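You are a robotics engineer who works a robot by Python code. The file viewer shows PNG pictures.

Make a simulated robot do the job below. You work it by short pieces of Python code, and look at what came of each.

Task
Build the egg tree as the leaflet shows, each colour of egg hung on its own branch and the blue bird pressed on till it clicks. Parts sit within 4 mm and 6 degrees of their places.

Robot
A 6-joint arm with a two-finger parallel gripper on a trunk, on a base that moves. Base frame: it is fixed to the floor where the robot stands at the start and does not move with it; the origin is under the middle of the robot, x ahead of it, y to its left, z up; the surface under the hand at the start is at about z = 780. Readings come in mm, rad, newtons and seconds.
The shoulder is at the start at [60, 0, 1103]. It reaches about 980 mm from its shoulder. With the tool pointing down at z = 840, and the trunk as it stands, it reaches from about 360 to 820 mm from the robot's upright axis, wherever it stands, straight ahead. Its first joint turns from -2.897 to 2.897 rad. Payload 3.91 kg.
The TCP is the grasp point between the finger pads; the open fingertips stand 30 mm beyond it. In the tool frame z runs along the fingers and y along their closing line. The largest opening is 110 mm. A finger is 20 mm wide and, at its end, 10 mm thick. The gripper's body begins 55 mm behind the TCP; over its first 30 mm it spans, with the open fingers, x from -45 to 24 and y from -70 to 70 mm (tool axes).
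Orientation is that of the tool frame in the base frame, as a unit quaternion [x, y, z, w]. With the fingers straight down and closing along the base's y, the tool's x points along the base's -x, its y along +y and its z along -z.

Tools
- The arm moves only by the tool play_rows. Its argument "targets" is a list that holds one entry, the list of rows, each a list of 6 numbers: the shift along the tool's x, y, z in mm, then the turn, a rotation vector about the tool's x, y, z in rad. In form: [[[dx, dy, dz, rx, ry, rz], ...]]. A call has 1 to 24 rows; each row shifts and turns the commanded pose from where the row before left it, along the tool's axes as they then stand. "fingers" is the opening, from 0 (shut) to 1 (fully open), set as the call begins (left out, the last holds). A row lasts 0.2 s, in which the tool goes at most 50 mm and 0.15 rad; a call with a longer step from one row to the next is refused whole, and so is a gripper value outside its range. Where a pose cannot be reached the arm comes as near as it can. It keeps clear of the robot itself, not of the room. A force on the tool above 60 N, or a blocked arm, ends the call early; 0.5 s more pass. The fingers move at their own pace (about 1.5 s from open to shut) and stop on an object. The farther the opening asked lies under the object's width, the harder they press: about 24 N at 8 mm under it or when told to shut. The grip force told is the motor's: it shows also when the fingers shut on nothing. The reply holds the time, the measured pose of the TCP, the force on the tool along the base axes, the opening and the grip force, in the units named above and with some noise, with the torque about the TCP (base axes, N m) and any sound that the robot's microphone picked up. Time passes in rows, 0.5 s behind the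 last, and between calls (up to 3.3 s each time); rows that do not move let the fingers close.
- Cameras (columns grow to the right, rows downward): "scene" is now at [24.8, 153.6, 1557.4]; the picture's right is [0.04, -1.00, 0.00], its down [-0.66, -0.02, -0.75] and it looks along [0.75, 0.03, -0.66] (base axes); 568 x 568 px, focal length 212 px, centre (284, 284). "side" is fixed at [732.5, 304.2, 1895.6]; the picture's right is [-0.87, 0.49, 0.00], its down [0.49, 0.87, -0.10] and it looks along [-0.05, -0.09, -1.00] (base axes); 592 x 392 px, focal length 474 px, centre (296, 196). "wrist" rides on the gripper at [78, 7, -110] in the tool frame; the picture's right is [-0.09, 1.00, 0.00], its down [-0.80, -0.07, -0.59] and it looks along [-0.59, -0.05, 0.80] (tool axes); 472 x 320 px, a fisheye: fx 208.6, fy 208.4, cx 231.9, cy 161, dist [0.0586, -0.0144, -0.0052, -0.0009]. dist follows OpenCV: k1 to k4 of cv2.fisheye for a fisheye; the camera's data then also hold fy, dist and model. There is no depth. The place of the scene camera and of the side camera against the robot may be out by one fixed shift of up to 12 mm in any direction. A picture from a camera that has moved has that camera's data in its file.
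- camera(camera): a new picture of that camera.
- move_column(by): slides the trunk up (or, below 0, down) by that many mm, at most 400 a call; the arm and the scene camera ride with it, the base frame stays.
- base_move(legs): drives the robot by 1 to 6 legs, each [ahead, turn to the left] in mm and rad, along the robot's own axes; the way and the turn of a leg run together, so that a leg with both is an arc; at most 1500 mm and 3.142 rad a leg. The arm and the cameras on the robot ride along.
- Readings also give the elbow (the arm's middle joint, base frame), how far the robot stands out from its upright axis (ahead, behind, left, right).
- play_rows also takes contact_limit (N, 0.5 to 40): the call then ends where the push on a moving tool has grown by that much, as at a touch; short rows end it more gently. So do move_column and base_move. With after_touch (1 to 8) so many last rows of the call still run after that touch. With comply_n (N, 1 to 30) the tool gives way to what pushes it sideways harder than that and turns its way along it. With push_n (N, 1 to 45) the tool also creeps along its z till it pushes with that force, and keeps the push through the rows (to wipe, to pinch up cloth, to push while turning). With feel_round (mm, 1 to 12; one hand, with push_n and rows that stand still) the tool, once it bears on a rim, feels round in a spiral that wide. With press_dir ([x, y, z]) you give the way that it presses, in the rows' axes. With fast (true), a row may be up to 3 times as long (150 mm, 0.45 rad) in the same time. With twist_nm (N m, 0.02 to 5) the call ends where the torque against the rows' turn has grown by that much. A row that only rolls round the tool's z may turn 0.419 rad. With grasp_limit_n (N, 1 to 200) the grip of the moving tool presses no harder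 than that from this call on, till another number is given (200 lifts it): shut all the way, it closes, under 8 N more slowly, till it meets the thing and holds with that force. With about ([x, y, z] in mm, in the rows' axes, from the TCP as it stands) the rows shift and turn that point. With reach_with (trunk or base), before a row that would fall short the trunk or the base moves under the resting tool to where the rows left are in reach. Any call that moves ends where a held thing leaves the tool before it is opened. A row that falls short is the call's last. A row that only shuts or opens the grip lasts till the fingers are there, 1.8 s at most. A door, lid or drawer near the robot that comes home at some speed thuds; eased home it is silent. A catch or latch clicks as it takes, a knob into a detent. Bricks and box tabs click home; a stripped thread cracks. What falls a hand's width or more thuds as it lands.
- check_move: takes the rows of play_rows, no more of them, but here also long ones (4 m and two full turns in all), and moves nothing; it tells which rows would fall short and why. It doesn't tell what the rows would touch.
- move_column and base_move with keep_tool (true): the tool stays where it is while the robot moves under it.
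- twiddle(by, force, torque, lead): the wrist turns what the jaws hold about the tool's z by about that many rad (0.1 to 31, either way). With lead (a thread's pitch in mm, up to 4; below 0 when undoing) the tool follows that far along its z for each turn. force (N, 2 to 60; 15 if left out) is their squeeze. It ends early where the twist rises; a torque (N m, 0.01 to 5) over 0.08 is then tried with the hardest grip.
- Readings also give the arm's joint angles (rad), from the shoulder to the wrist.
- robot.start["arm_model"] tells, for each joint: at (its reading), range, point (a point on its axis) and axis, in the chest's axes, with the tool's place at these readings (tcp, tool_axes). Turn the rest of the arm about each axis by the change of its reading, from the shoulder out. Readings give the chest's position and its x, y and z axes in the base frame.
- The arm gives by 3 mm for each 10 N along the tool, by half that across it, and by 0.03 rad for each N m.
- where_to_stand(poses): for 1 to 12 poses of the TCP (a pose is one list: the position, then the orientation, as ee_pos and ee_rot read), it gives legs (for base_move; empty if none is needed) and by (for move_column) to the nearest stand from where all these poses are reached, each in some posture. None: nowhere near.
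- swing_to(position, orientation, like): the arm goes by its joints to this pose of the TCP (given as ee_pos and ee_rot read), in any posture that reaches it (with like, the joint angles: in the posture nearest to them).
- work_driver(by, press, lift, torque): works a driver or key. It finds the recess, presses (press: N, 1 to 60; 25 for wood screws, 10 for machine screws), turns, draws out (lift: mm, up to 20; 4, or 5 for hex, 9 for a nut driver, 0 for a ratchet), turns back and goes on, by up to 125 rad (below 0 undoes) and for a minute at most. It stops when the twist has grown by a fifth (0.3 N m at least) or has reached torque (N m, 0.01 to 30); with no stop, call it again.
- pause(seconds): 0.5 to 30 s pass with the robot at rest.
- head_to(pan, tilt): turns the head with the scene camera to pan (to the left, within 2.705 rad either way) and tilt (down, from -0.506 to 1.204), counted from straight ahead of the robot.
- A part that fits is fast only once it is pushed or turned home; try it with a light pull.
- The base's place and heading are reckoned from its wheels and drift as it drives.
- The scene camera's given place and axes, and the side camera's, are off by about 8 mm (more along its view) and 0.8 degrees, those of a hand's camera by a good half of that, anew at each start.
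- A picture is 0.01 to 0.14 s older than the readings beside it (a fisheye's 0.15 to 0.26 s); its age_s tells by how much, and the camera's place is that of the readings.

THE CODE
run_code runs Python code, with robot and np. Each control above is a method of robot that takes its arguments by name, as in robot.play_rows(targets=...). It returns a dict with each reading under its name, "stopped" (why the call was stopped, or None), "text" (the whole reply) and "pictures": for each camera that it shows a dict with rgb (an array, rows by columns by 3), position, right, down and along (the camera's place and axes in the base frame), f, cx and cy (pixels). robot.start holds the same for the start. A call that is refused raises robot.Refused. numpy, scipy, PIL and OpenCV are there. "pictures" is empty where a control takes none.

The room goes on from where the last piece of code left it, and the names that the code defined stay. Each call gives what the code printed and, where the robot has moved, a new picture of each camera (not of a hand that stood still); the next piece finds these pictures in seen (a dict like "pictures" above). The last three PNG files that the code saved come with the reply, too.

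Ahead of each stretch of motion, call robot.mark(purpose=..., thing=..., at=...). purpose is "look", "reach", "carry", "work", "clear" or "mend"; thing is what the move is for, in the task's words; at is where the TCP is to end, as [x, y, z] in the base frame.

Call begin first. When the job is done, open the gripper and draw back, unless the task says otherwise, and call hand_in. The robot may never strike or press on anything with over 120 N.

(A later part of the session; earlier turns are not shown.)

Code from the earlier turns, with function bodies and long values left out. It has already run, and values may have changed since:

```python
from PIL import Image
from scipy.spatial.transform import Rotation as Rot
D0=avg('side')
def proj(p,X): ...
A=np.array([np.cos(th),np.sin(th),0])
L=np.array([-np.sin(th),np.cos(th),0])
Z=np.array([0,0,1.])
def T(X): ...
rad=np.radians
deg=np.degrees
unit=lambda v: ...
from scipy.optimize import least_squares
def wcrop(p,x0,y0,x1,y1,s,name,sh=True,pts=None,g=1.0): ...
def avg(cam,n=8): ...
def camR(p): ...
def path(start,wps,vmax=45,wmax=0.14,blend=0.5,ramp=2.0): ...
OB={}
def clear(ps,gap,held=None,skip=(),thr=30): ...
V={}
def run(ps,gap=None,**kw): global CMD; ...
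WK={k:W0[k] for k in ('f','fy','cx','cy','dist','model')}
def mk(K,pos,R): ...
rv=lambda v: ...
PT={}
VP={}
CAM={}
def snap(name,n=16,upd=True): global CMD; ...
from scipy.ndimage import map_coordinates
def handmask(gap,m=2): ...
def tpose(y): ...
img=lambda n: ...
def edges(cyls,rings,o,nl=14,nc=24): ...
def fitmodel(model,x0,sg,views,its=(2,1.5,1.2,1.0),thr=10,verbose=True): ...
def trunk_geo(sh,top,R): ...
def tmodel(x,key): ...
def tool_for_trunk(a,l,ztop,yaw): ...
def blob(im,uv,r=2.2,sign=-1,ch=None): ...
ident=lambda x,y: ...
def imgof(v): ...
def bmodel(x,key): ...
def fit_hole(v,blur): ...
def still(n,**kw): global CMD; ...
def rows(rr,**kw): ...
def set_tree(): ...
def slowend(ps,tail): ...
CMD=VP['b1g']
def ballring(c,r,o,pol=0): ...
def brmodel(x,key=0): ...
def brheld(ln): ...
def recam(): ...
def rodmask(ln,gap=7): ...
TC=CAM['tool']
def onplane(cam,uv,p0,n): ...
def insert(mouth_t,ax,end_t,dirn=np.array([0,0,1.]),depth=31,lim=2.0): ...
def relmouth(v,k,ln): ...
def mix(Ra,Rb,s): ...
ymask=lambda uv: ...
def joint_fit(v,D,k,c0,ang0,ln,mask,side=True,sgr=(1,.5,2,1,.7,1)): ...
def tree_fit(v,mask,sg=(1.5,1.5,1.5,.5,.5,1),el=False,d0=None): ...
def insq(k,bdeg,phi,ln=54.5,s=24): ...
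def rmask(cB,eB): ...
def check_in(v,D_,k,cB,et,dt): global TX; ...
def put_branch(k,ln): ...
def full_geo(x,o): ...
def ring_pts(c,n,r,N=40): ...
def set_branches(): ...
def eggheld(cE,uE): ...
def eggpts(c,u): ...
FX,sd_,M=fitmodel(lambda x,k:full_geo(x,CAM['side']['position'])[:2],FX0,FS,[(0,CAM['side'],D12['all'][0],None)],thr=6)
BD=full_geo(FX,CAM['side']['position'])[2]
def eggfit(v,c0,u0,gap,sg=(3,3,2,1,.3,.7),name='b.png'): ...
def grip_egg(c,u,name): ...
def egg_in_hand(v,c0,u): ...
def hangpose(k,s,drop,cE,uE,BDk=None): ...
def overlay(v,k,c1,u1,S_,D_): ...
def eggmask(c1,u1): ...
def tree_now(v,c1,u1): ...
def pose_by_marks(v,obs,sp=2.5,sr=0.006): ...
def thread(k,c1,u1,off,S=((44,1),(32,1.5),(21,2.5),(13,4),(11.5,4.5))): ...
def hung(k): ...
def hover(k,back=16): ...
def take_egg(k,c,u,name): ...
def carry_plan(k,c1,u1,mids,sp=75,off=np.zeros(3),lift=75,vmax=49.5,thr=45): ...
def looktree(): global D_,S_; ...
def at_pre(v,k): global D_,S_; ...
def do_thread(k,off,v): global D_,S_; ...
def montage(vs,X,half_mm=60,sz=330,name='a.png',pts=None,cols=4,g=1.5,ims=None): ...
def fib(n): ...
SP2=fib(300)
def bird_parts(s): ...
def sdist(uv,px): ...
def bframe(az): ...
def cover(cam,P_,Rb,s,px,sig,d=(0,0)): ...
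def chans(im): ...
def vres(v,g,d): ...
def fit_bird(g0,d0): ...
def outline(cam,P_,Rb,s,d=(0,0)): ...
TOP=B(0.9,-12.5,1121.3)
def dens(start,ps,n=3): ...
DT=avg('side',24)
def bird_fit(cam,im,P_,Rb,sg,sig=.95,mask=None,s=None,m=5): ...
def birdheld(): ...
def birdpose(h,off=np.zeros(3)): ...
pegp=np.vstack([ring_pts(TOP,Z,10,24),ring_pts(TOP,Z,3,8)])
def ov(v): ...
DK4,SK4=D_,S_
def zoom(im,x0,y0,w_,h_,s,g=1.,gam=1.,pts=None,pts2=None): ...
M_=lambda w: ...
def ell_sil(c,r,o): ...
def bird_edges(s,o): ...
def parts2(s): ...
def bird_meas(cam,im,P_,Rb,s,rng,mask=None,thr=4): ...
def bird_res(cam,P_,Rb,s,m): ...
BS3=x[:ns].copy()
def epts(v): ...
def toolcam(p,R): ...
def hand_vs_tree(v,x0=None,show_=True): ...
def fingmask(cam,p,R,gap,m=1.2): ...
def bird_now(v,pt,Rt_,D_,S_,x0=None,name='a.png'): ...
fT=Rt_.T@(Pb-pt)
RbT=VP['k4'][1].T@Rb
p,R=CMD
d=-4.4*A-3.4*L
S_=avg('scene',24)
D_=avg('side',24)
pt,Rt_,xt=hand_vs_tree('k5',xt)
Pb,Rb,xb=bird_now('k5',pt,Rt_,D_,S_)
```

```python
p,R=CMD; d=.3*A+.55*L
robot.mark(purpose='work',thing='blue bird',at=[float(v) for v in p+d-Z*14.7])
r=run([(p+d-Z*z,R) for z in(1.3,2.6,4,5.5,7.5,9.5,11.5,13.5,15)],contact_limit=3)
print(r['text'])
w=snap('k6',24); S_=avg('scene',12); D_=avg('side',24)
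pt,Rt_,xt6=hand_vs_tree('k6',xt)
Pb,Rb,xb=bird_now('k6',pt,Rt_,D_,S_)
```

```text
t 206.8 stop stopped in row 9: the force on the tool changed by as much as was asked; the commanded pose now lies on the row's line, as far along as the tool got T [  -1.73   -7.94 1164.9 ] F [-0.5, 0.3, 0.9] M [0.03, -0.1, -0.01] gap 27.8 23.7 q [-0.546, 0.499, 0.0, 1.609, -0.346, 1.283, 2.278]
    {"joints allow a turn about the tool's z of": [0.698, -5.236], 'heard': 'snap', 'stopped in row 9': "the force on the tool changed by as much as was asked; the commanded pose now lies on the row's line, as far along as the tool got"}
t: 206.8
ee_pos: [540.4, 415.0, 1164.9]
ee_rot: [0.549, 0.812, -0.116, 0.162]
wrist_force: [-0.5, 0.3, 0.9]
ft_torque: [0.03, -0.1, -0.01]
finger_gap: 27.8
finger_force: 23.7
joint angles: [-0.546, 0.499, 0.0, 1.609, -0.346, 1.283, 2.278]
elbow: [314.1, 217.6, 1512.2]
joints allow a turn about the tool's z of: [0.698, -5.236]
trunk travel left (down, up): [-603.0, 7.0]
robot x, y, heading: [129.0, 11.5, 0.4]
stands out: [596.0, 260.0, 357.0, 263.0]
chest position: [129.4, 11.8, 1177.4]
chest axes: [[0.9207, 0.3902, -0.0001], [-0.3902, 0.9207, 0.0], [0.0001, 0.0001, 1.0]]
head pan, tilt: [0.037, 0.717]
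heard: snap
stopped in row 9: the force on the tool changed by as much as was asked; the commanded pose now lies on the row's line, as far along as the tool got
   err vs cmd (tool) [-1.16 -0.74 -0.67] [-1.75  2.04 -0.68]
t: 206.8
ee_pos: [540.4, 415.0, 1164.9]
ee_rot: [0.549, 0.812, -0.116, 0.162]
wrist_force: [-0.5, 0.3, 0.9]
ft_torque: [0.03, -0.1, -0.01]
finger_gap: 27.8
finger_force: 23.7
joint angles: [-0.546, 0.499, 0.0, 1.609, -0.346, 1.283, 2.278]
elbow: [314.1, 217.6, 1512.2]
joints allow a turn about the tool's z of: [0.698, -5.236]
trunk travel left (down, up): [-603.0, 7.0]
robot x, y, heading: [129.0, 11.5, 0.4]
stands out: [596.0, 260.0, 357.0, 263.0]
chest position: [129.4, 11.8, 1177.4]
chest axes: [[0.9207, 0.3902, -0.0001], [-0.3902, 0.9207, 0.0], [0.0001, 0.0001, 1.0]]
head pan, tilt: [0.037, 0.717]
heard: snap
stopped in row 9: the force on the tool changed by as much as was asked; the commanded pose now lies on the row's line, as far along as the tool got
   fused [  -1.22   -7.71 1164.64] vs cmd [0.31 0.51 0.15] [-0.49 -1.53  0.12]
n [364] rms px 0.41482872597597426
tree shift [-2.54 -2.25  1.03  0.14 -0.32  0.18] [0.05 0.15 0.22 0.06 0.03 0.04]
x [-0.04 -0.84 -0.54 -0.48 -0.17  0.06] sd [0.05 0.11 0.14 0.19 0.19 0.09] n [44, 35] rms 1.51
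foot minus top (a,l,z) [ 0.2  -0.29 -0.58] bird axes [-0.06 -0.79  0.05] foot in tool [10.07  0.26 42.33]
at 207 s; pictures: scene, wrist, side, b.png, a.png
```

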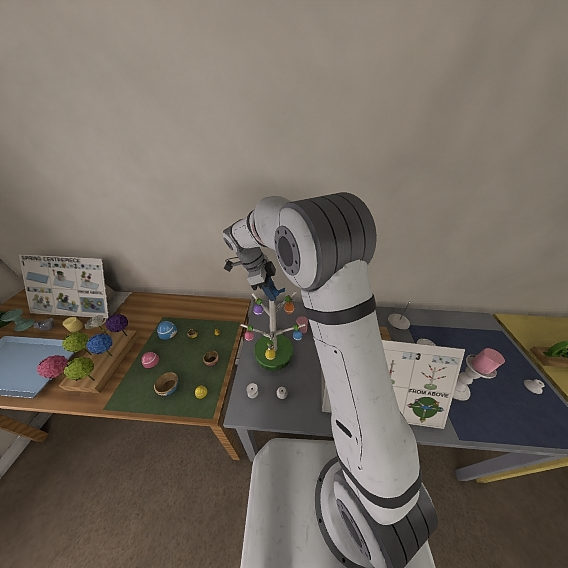

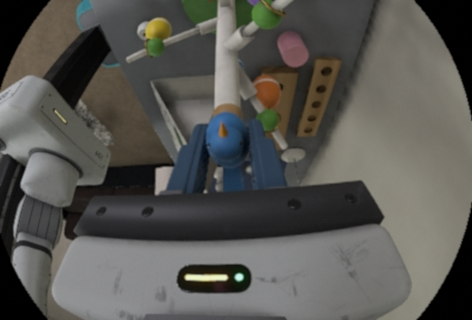

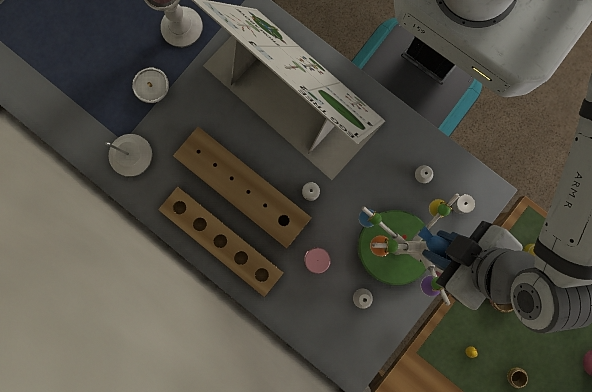

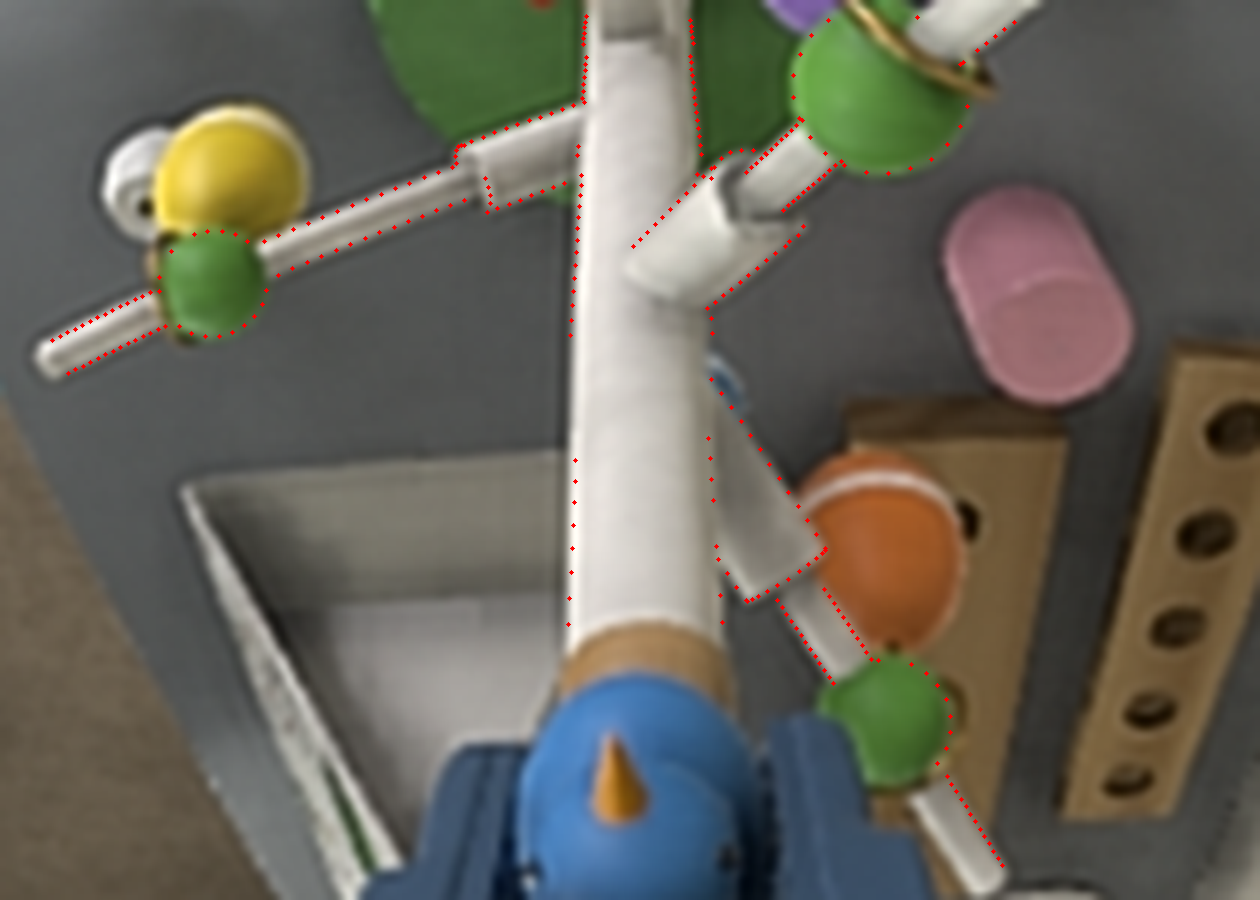

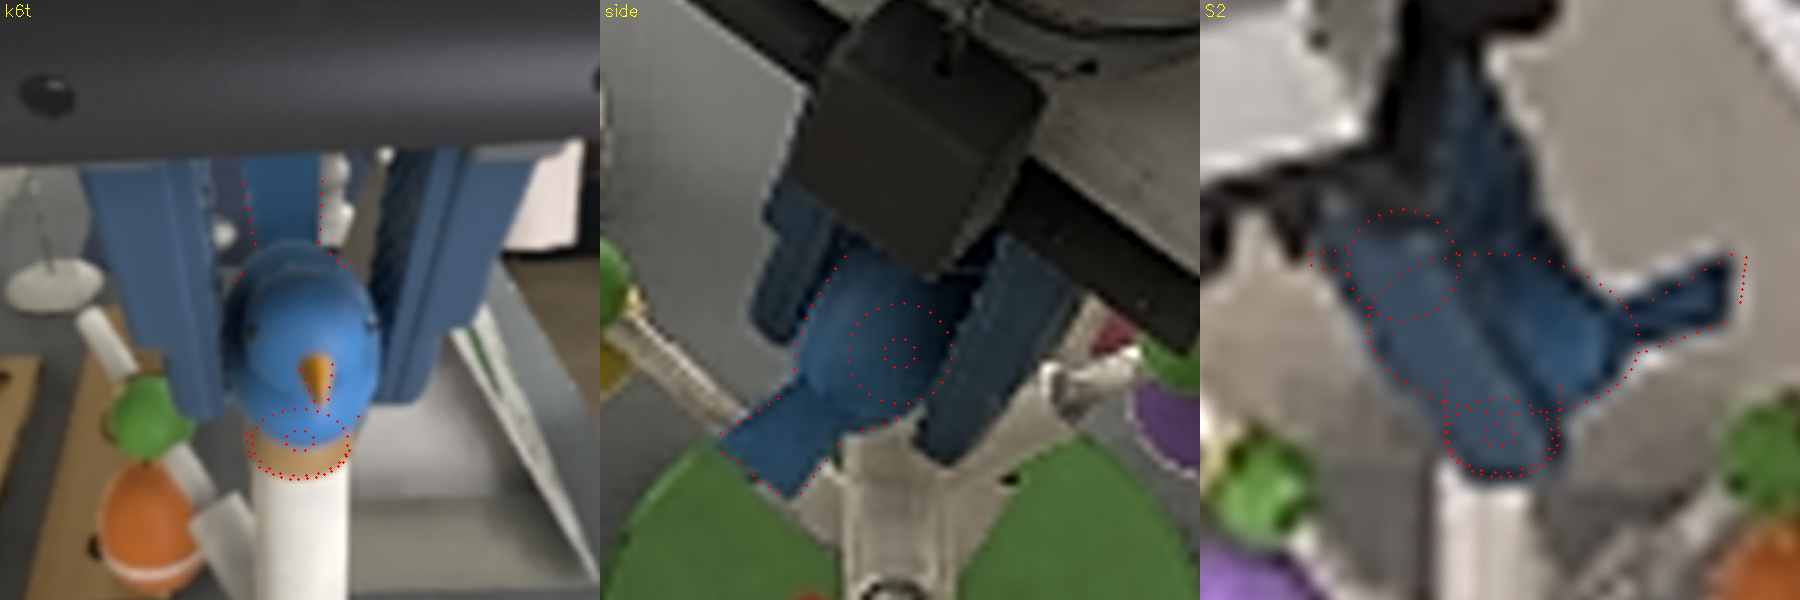

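```python
p,R=CMD
robot.mark(purpose='work',thing='blue bird',at=[float(v) for v in p-Z*2.5])
r=run([(p-Z*z,R) for z in(1.3,2.6,2.6,2.6,2.6)],contact_limit=14)
w=snap('k7',16,upd=False)
def shift_between(v1,v2,box):
    x0,y0,x1,y1=box; a=imgof(v1).mean(2); b=imgof(v2).mean(2); gx,gy=np.meshgrid(np.arange(x0,x1),np.arange(y0,y1)); t=a[y0:y1,x0:x1]
    return least_squares(lambda x:(map_coordinates(b,[gy+x[1],gx+x[0]],order=3)*x[2]+x[3]-t).ravel(),[0.01,0.01,1,0],diff_step=None,loss='soft_l1',f_scale=5).x[:2].round(2)
BX={'beak':(214,118,234,142),'bead_or':(258,108,282,132),'socket':(240,20,262,46),'candle':(276,30,312,68)}
print({k:shift_between('k6','k7',b) for k,b in BX.items()})
```

```text
t 208.0 stop None T [  -1.71   -7.62 1164.9 ] F [-0.3, 0.4, 6.2] M [0.0, -0.09, 0.0] gap 27.8 24.0 q [-0.546, 0.501, 0.0, 1.607, -0.346, 1.285, 2.278]
    {'mean force': [-0.36, 0.44, 5.72], "joints allow a turn about the tool's z of": [0.698, -5.236]}
   err vs cmd (tool) [-1.04 -0.52 -2.66] [ 2.87 -2.62  0.56]
   fused [  -1.08   -7.66 1164.62] vs cmd [-0.97  0.11 -2.4 ] [ 1.18 -2.19  0.31]
{'beak': array([0.01, 0.02]), 'bead_or': array([0.01, 0.01]), 'socket': array([0.01, 0.01]), 'candle': array([0.  , 0.01])}
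at 208 s; pictures: scene, wrist, side
```

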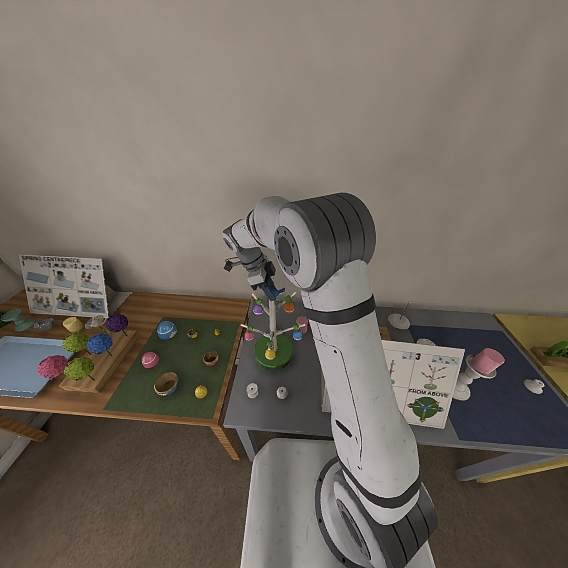

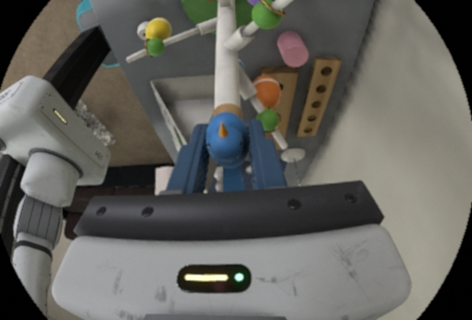

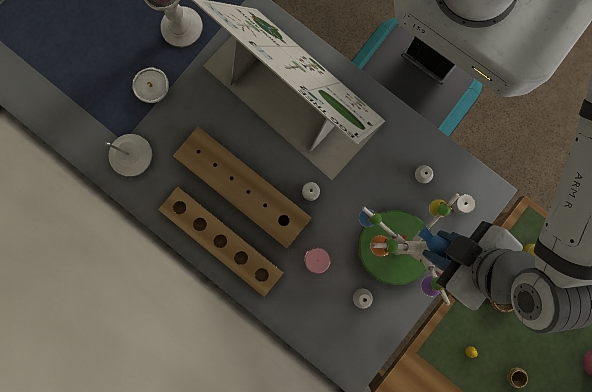

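```python
robot.mark(purpose='work',thing='blue bird',at=[float(v) for v in p+Z*2.4])
r=run([(p+Z*z,R) for z in(-.6,1.2,2.4,2.4,2.4,2.4)])
w=snap('k8',16,upd=False)
print({k:shift_between('k6','k8',b) for k,b in BX.items()})
print('px per mm of lift',proj(CAM['k6'],BD['or'][0]-Z)-proj(CAM['k6'],BD['or'][0]),proj(CAM['k6'],PT['cand']-Z)-proj(CAM['k6'],PT['cand']))
```

```text
t 209.3 stop None T [   0.62   -7.49 1166.7 ] F [0.2, 0.4, -2.3] M [0.04, -0.05, 0.01] gap 27.8 24.5 q [-0.546, 0.499, 0.0, 1.604, -0.344, 1.29, 2.274]
    {'mean force': [-0.03, -0.33, -2.48], "joints allow a turn about the tool's z of": [0.698, -5.236]}
   err vs cmd (tool) [0.34 1.84 0.2 ] [3.44 1.73 0.42]
   fused [  -0.13   -7.35 1166.64] vs cmd [0.49 1.09 0.21] [ 2.27  0.15 -0.22]
{'beak': array([0.  , 0.04]), 'bead_or': array([0.  , 0.01]), 'socket': array([0.01, 0.  ]), 'candle': array([-0.09, -0.41])}
px per mm of lift [-0.12 -0.69] [-0.11 -0.25]
at 209 s; pictures: scene, wrist, side
```

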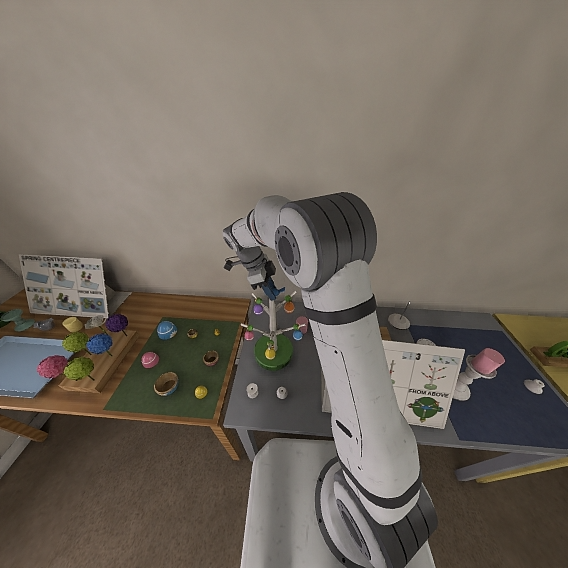

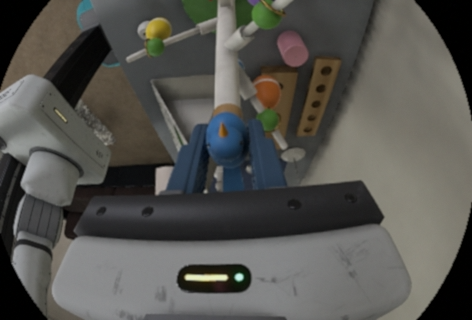

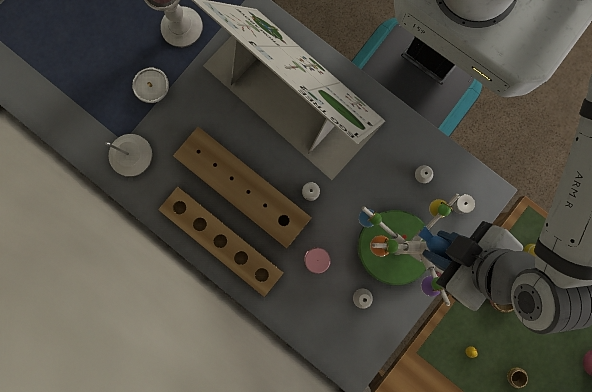

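```python
robot.mark(purpose='work',thing='blue bird',at=[float(v) for v in p])
r=run([(p+Z*z,R) for z in(1.0,-.5,-.5,-.5)])
print(r.get('mean force'))
mf=r.get('mean force',r['wrist_force'])
if mf[2]>-0.6:
    end=p-R[:,2]*130+L*25
    ps=path(CMD,[(p-R[:,2]*70,R),(end,R)],vmax=40,wmax=.14,ramp=2)
    OB['bird']=np.array([[*(TOP+bframe(90.5)@np.array(q[:3],float)),q[3]] for q in [(0,0,26.5,15),(12,0,26.5,13),(-12,0,26.5,13),(19,0,41.4,10.3),(33,0,41,4),(-28,0,35,8),(-40,0,42,8),(0,0,8,11)]])
    clear(dens(CMD,ps),56,thr=40)
    robot.mark(purpose='clear',thing='blue bird',at=[float(v) for v in end])
    r=run([CMD],56)
    r=run(ps)
    snap('z1',24); looktree()
    wcrop(V['z1'],130,0,330,130,6,'b.png',g=1.2)
```

```text
t 210.2 stop None T [  -0.51   -9.19 1164.6 ] F [-0.2, -0.3, 0.2] M [0.04, -0.03, 0.02] gap 27.8 24.1 q [-0.543, 0.501, 0.0, 1.607, -0.344, 1.283, 2.274]
    {'mean force': [0.03, 0.15, 0.69], "joints allow a turn about the tool's z of": [0.698, -5.236]}
   err vs cmd (tool) [-1.54  0.72  0.14] [3.44 1.73 0.42]
[0.03, 0.15, 0.69]
rows 18 near: {('trunk', 'finger'): (20, 0), ('bird', 'finger'): (11, 2)}
  joint margin [2.21 1.53 0.96 2.52 0.36 0.72] max step [0.01 0.01 0.04 0.   0.03 0.  ] min q5 1.29
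t 211.0 stop None T [  -0.38   -9.13 1164.4 ] F [0.8, -0.1, -0.9] M [-0.05, 0.0, 0.03] gap 55.9 0.1 q [-0.545, 0.501, 0.0, 1.607, -0.344, 1.283, 2.274]
    {'mean force': [0.07, 0.12, 0.65], "joints allow a turn about the tool's z of": [0.698, -5.236]}
   err vs cmd (tool) [-1.41  0.85  0.3 ] [3.44 1.73 0.42]
t 212.6 stop None T [   1.45   66.27 1284.  ] F [-0.8, -0.3, -0.5] M [0.01, 0.0, -0.02] gap 55.9 0.0 q [-0.649, 0.534, 0.0, 1.218, -0.304, 1.653, 2.255]
    {"joints allow a turn about the tool's z of": [0.698, -5.236]}
   err vs cmd (tool) [-1.68  1.09  0.97] [3.44 1.73 0.42]
   fused [   1.25   67.7  1284.14] vs cmd [-0.42  0.89  0.28] [3.06 0.91 0.28]
at 213 s; pictures: scene, wrist, side, a.png, c.png, b.png
```

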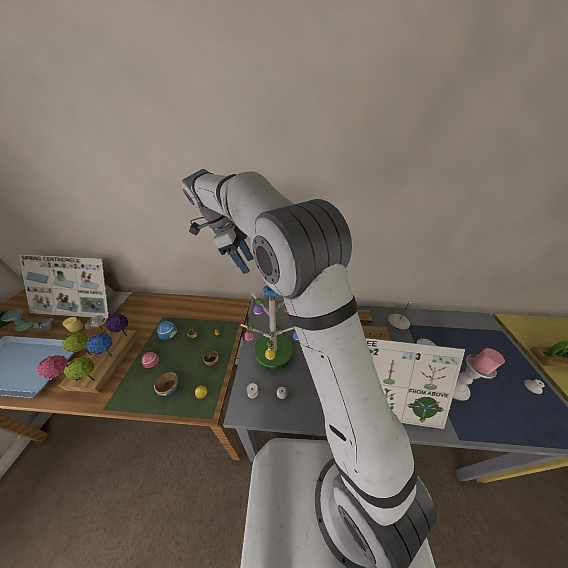

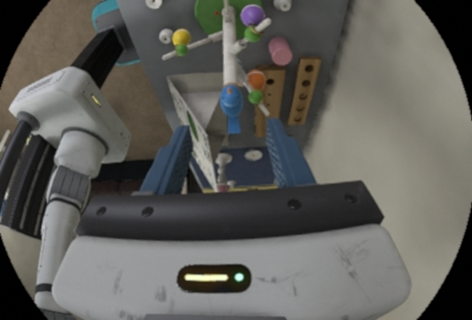

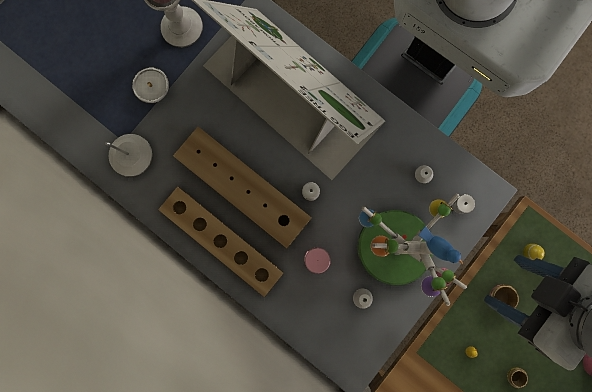

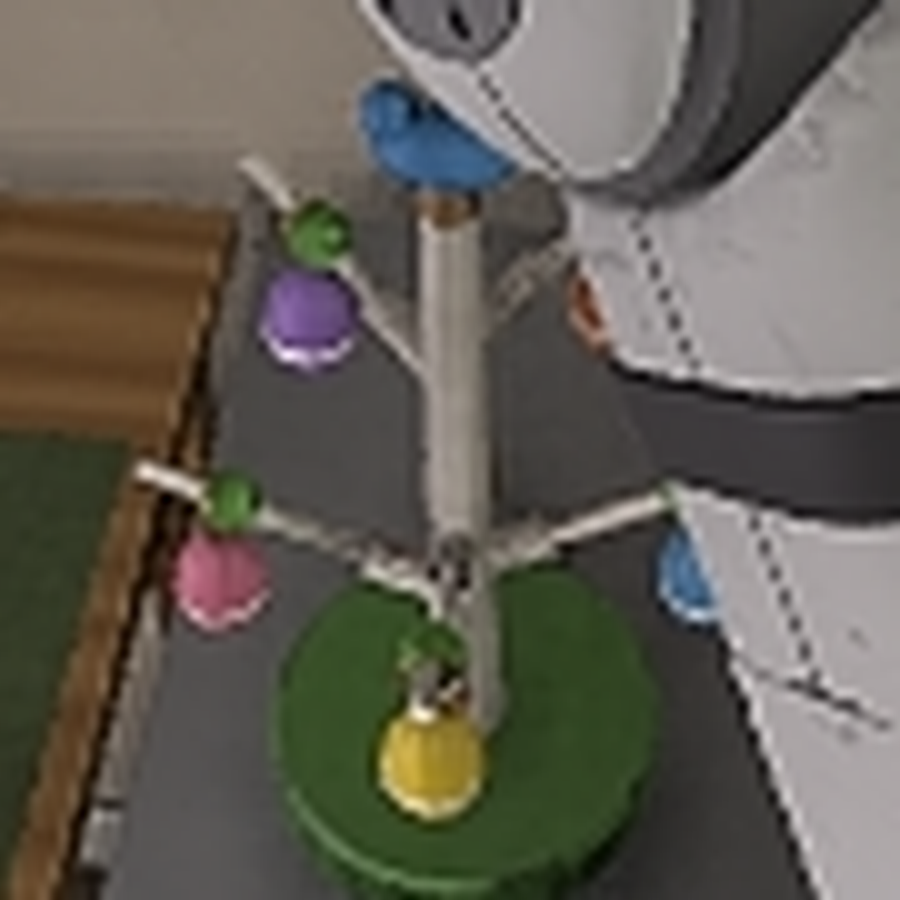

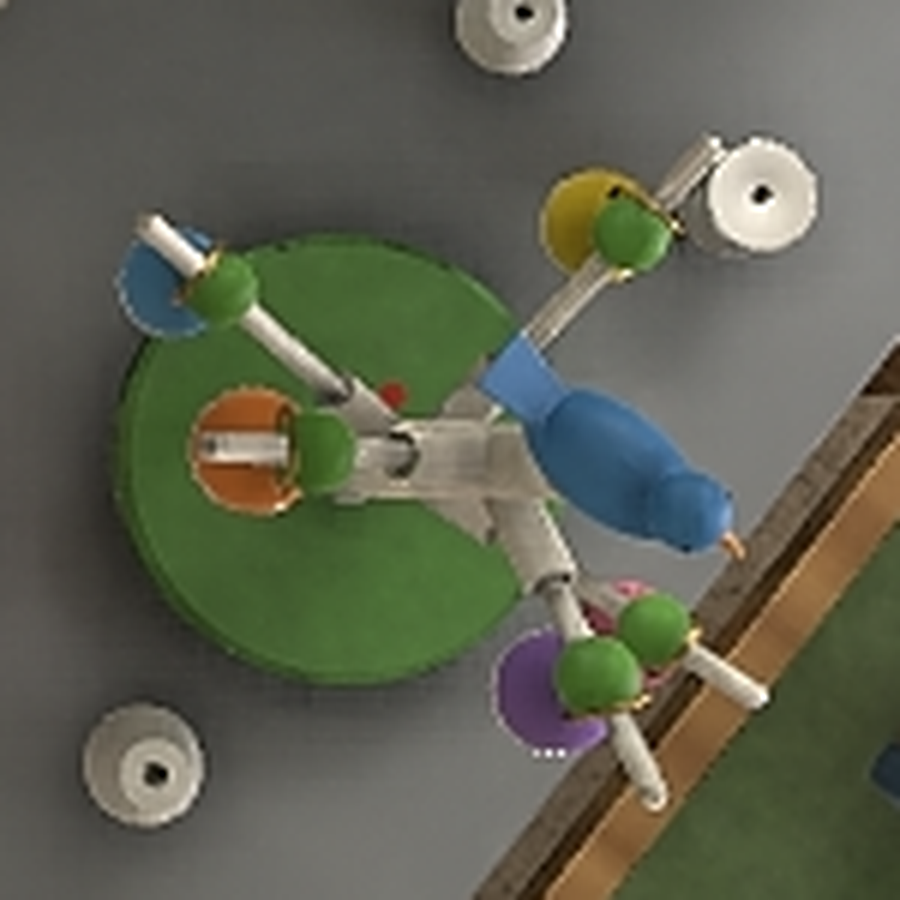

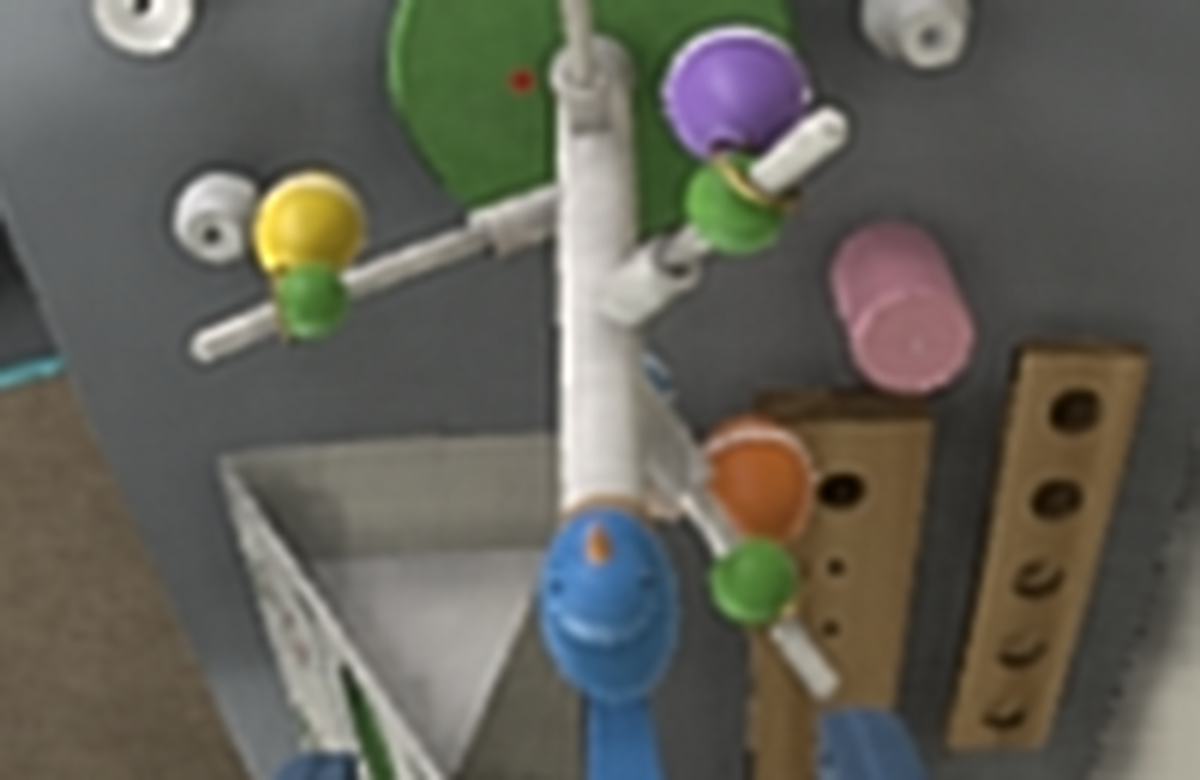

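```python
DE=avg('side',24); snap('z2',24)
cam=CAM['z2']
def mdl(x,k):
    y=FX.copy(); y[:6]+=x; cy,ri,_=full_geo(y,k); return cy,ri
bu=[proj(CAM['side'],TOP+q@bframe(90.5).T) for q in parts2(BS3).values()]
for nm,I in(('before bird',DT),('end',DE)):
    x,s,M=fitmodel(mdl,np.zeros(6),[3,3,1,.5,.5,1],[(CAM['side']['position'],CAM['side'],M_(I),lambda uv:np.min([sdist(q,uv) for q in bu],0)>2)],its=(2,1.2,1),thr=7); print(nm,'tree vs model',x.round(2))
x=np.zeros(3)
for rng in(2,1.2,1):
    ps_=lambda x:(TOP+x[0]*A+x[1]*L,bframe(90.5+x[2]))
    m=bird_meas(CAM['side'],M_(DE),*ps_(x),BS3,rng); x=least_squares(lambda x:bird_res(CAM['side'],*ps_(x),BS3,m)/.25,x,loss='soft_l1').x
print('bird off (a,l,yaw deg)',x.round(2))
pts=[]
for k,(c_,d_) in BD.items():
    o=unit(d_*[1,1,0]); rc=c_+o*7.5-Z*2.5; pts+=list(ring_pts(rc,o,12.2,16))+list(ring_pts(rc-52*Z,Z,19,20))
Image.fromarray(zoom(M_(DE),352,188,122,122,9,1.5,1,pts=proj(CAM['side'],np.array(pts)))).save('a.png')
Image.fromarray(np.vstack([zoom(M_(D0),0,0,592,392,1.8,1.3),zoom(M_(DE),0,0,592,392,1.8,1.3)])).save('b.png')
```

```text
fused [   1.25   67.7  1284.14] vs cmd [0. 0. 0.] [0. 0. 0.]
n [589] rms px 0.33610210339287977
before bird tree vs model [ 0.21 -0.26  1.73 -0.07 -0.07 -0.  ]
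n [572] rms px 0.34361253759481913
end tree vs model [ 0.11 -0.28  0.41 -0.   -0.05 -0.02]
bird off (a,l,yaw deg) [0.28 0.35 0.37]
at 213 s; pictures: a.png, b.png
```

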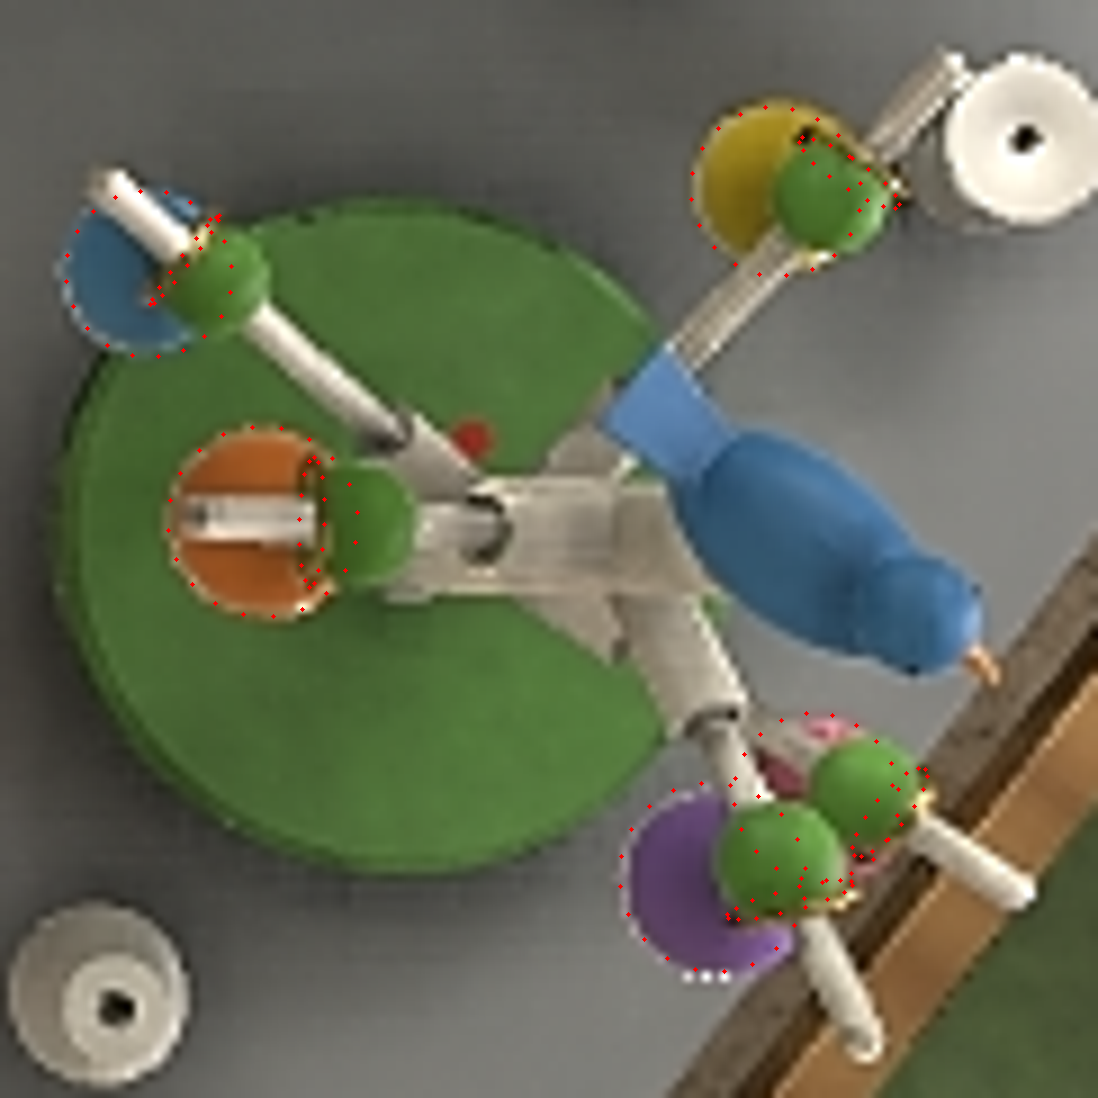

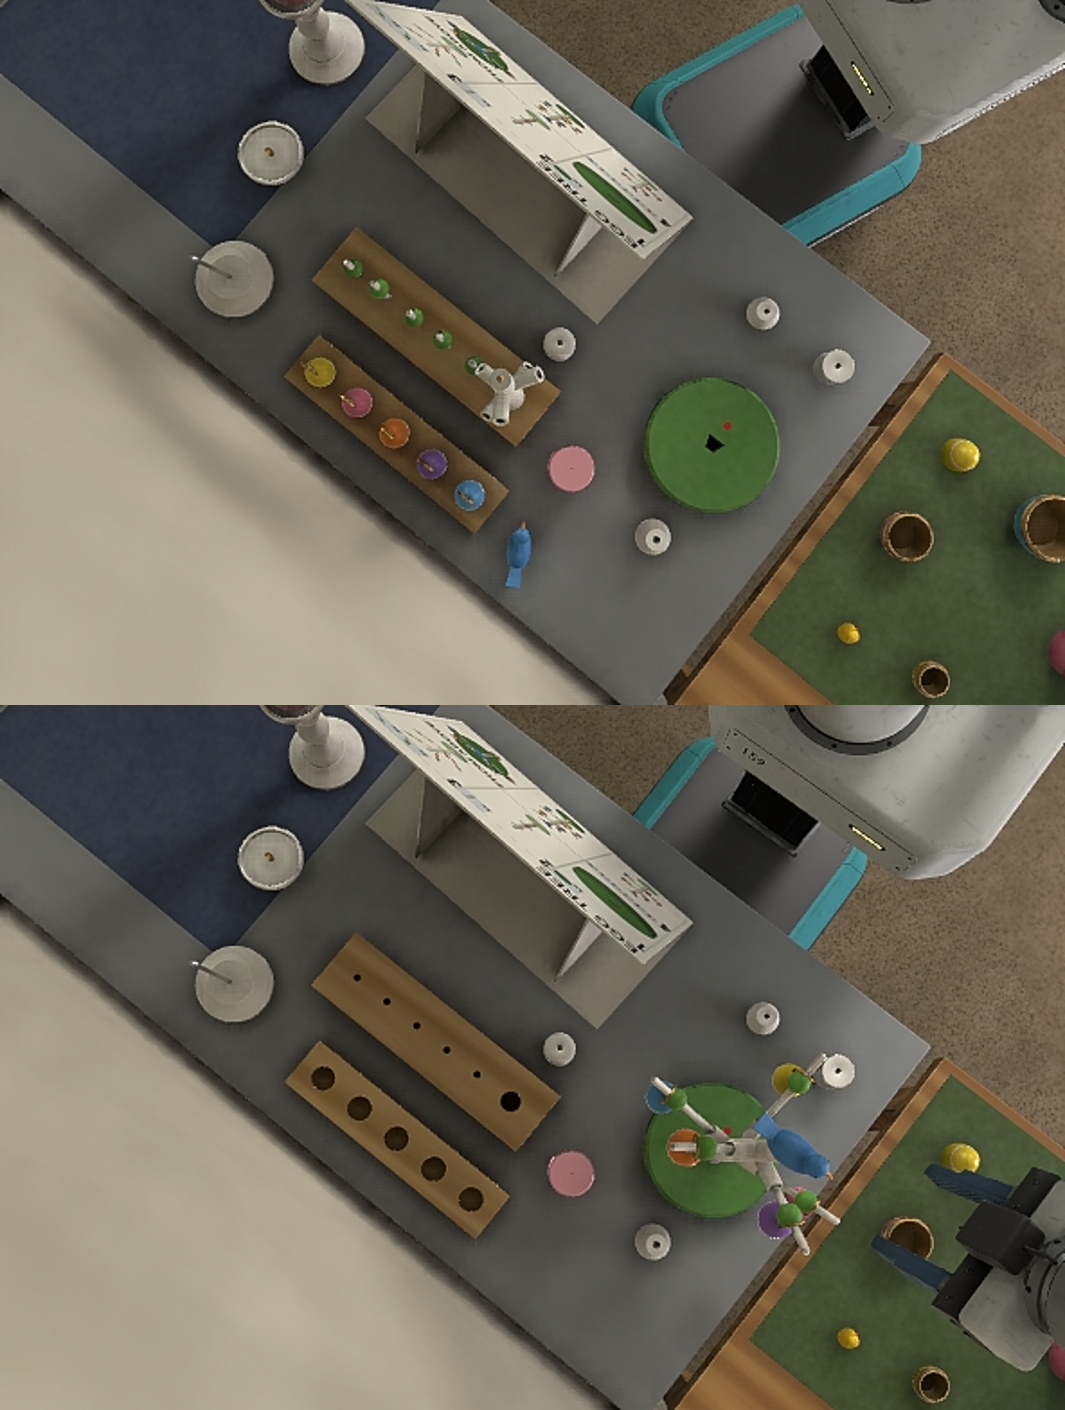

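Request:
hand_in()

```text
Handed in.
```

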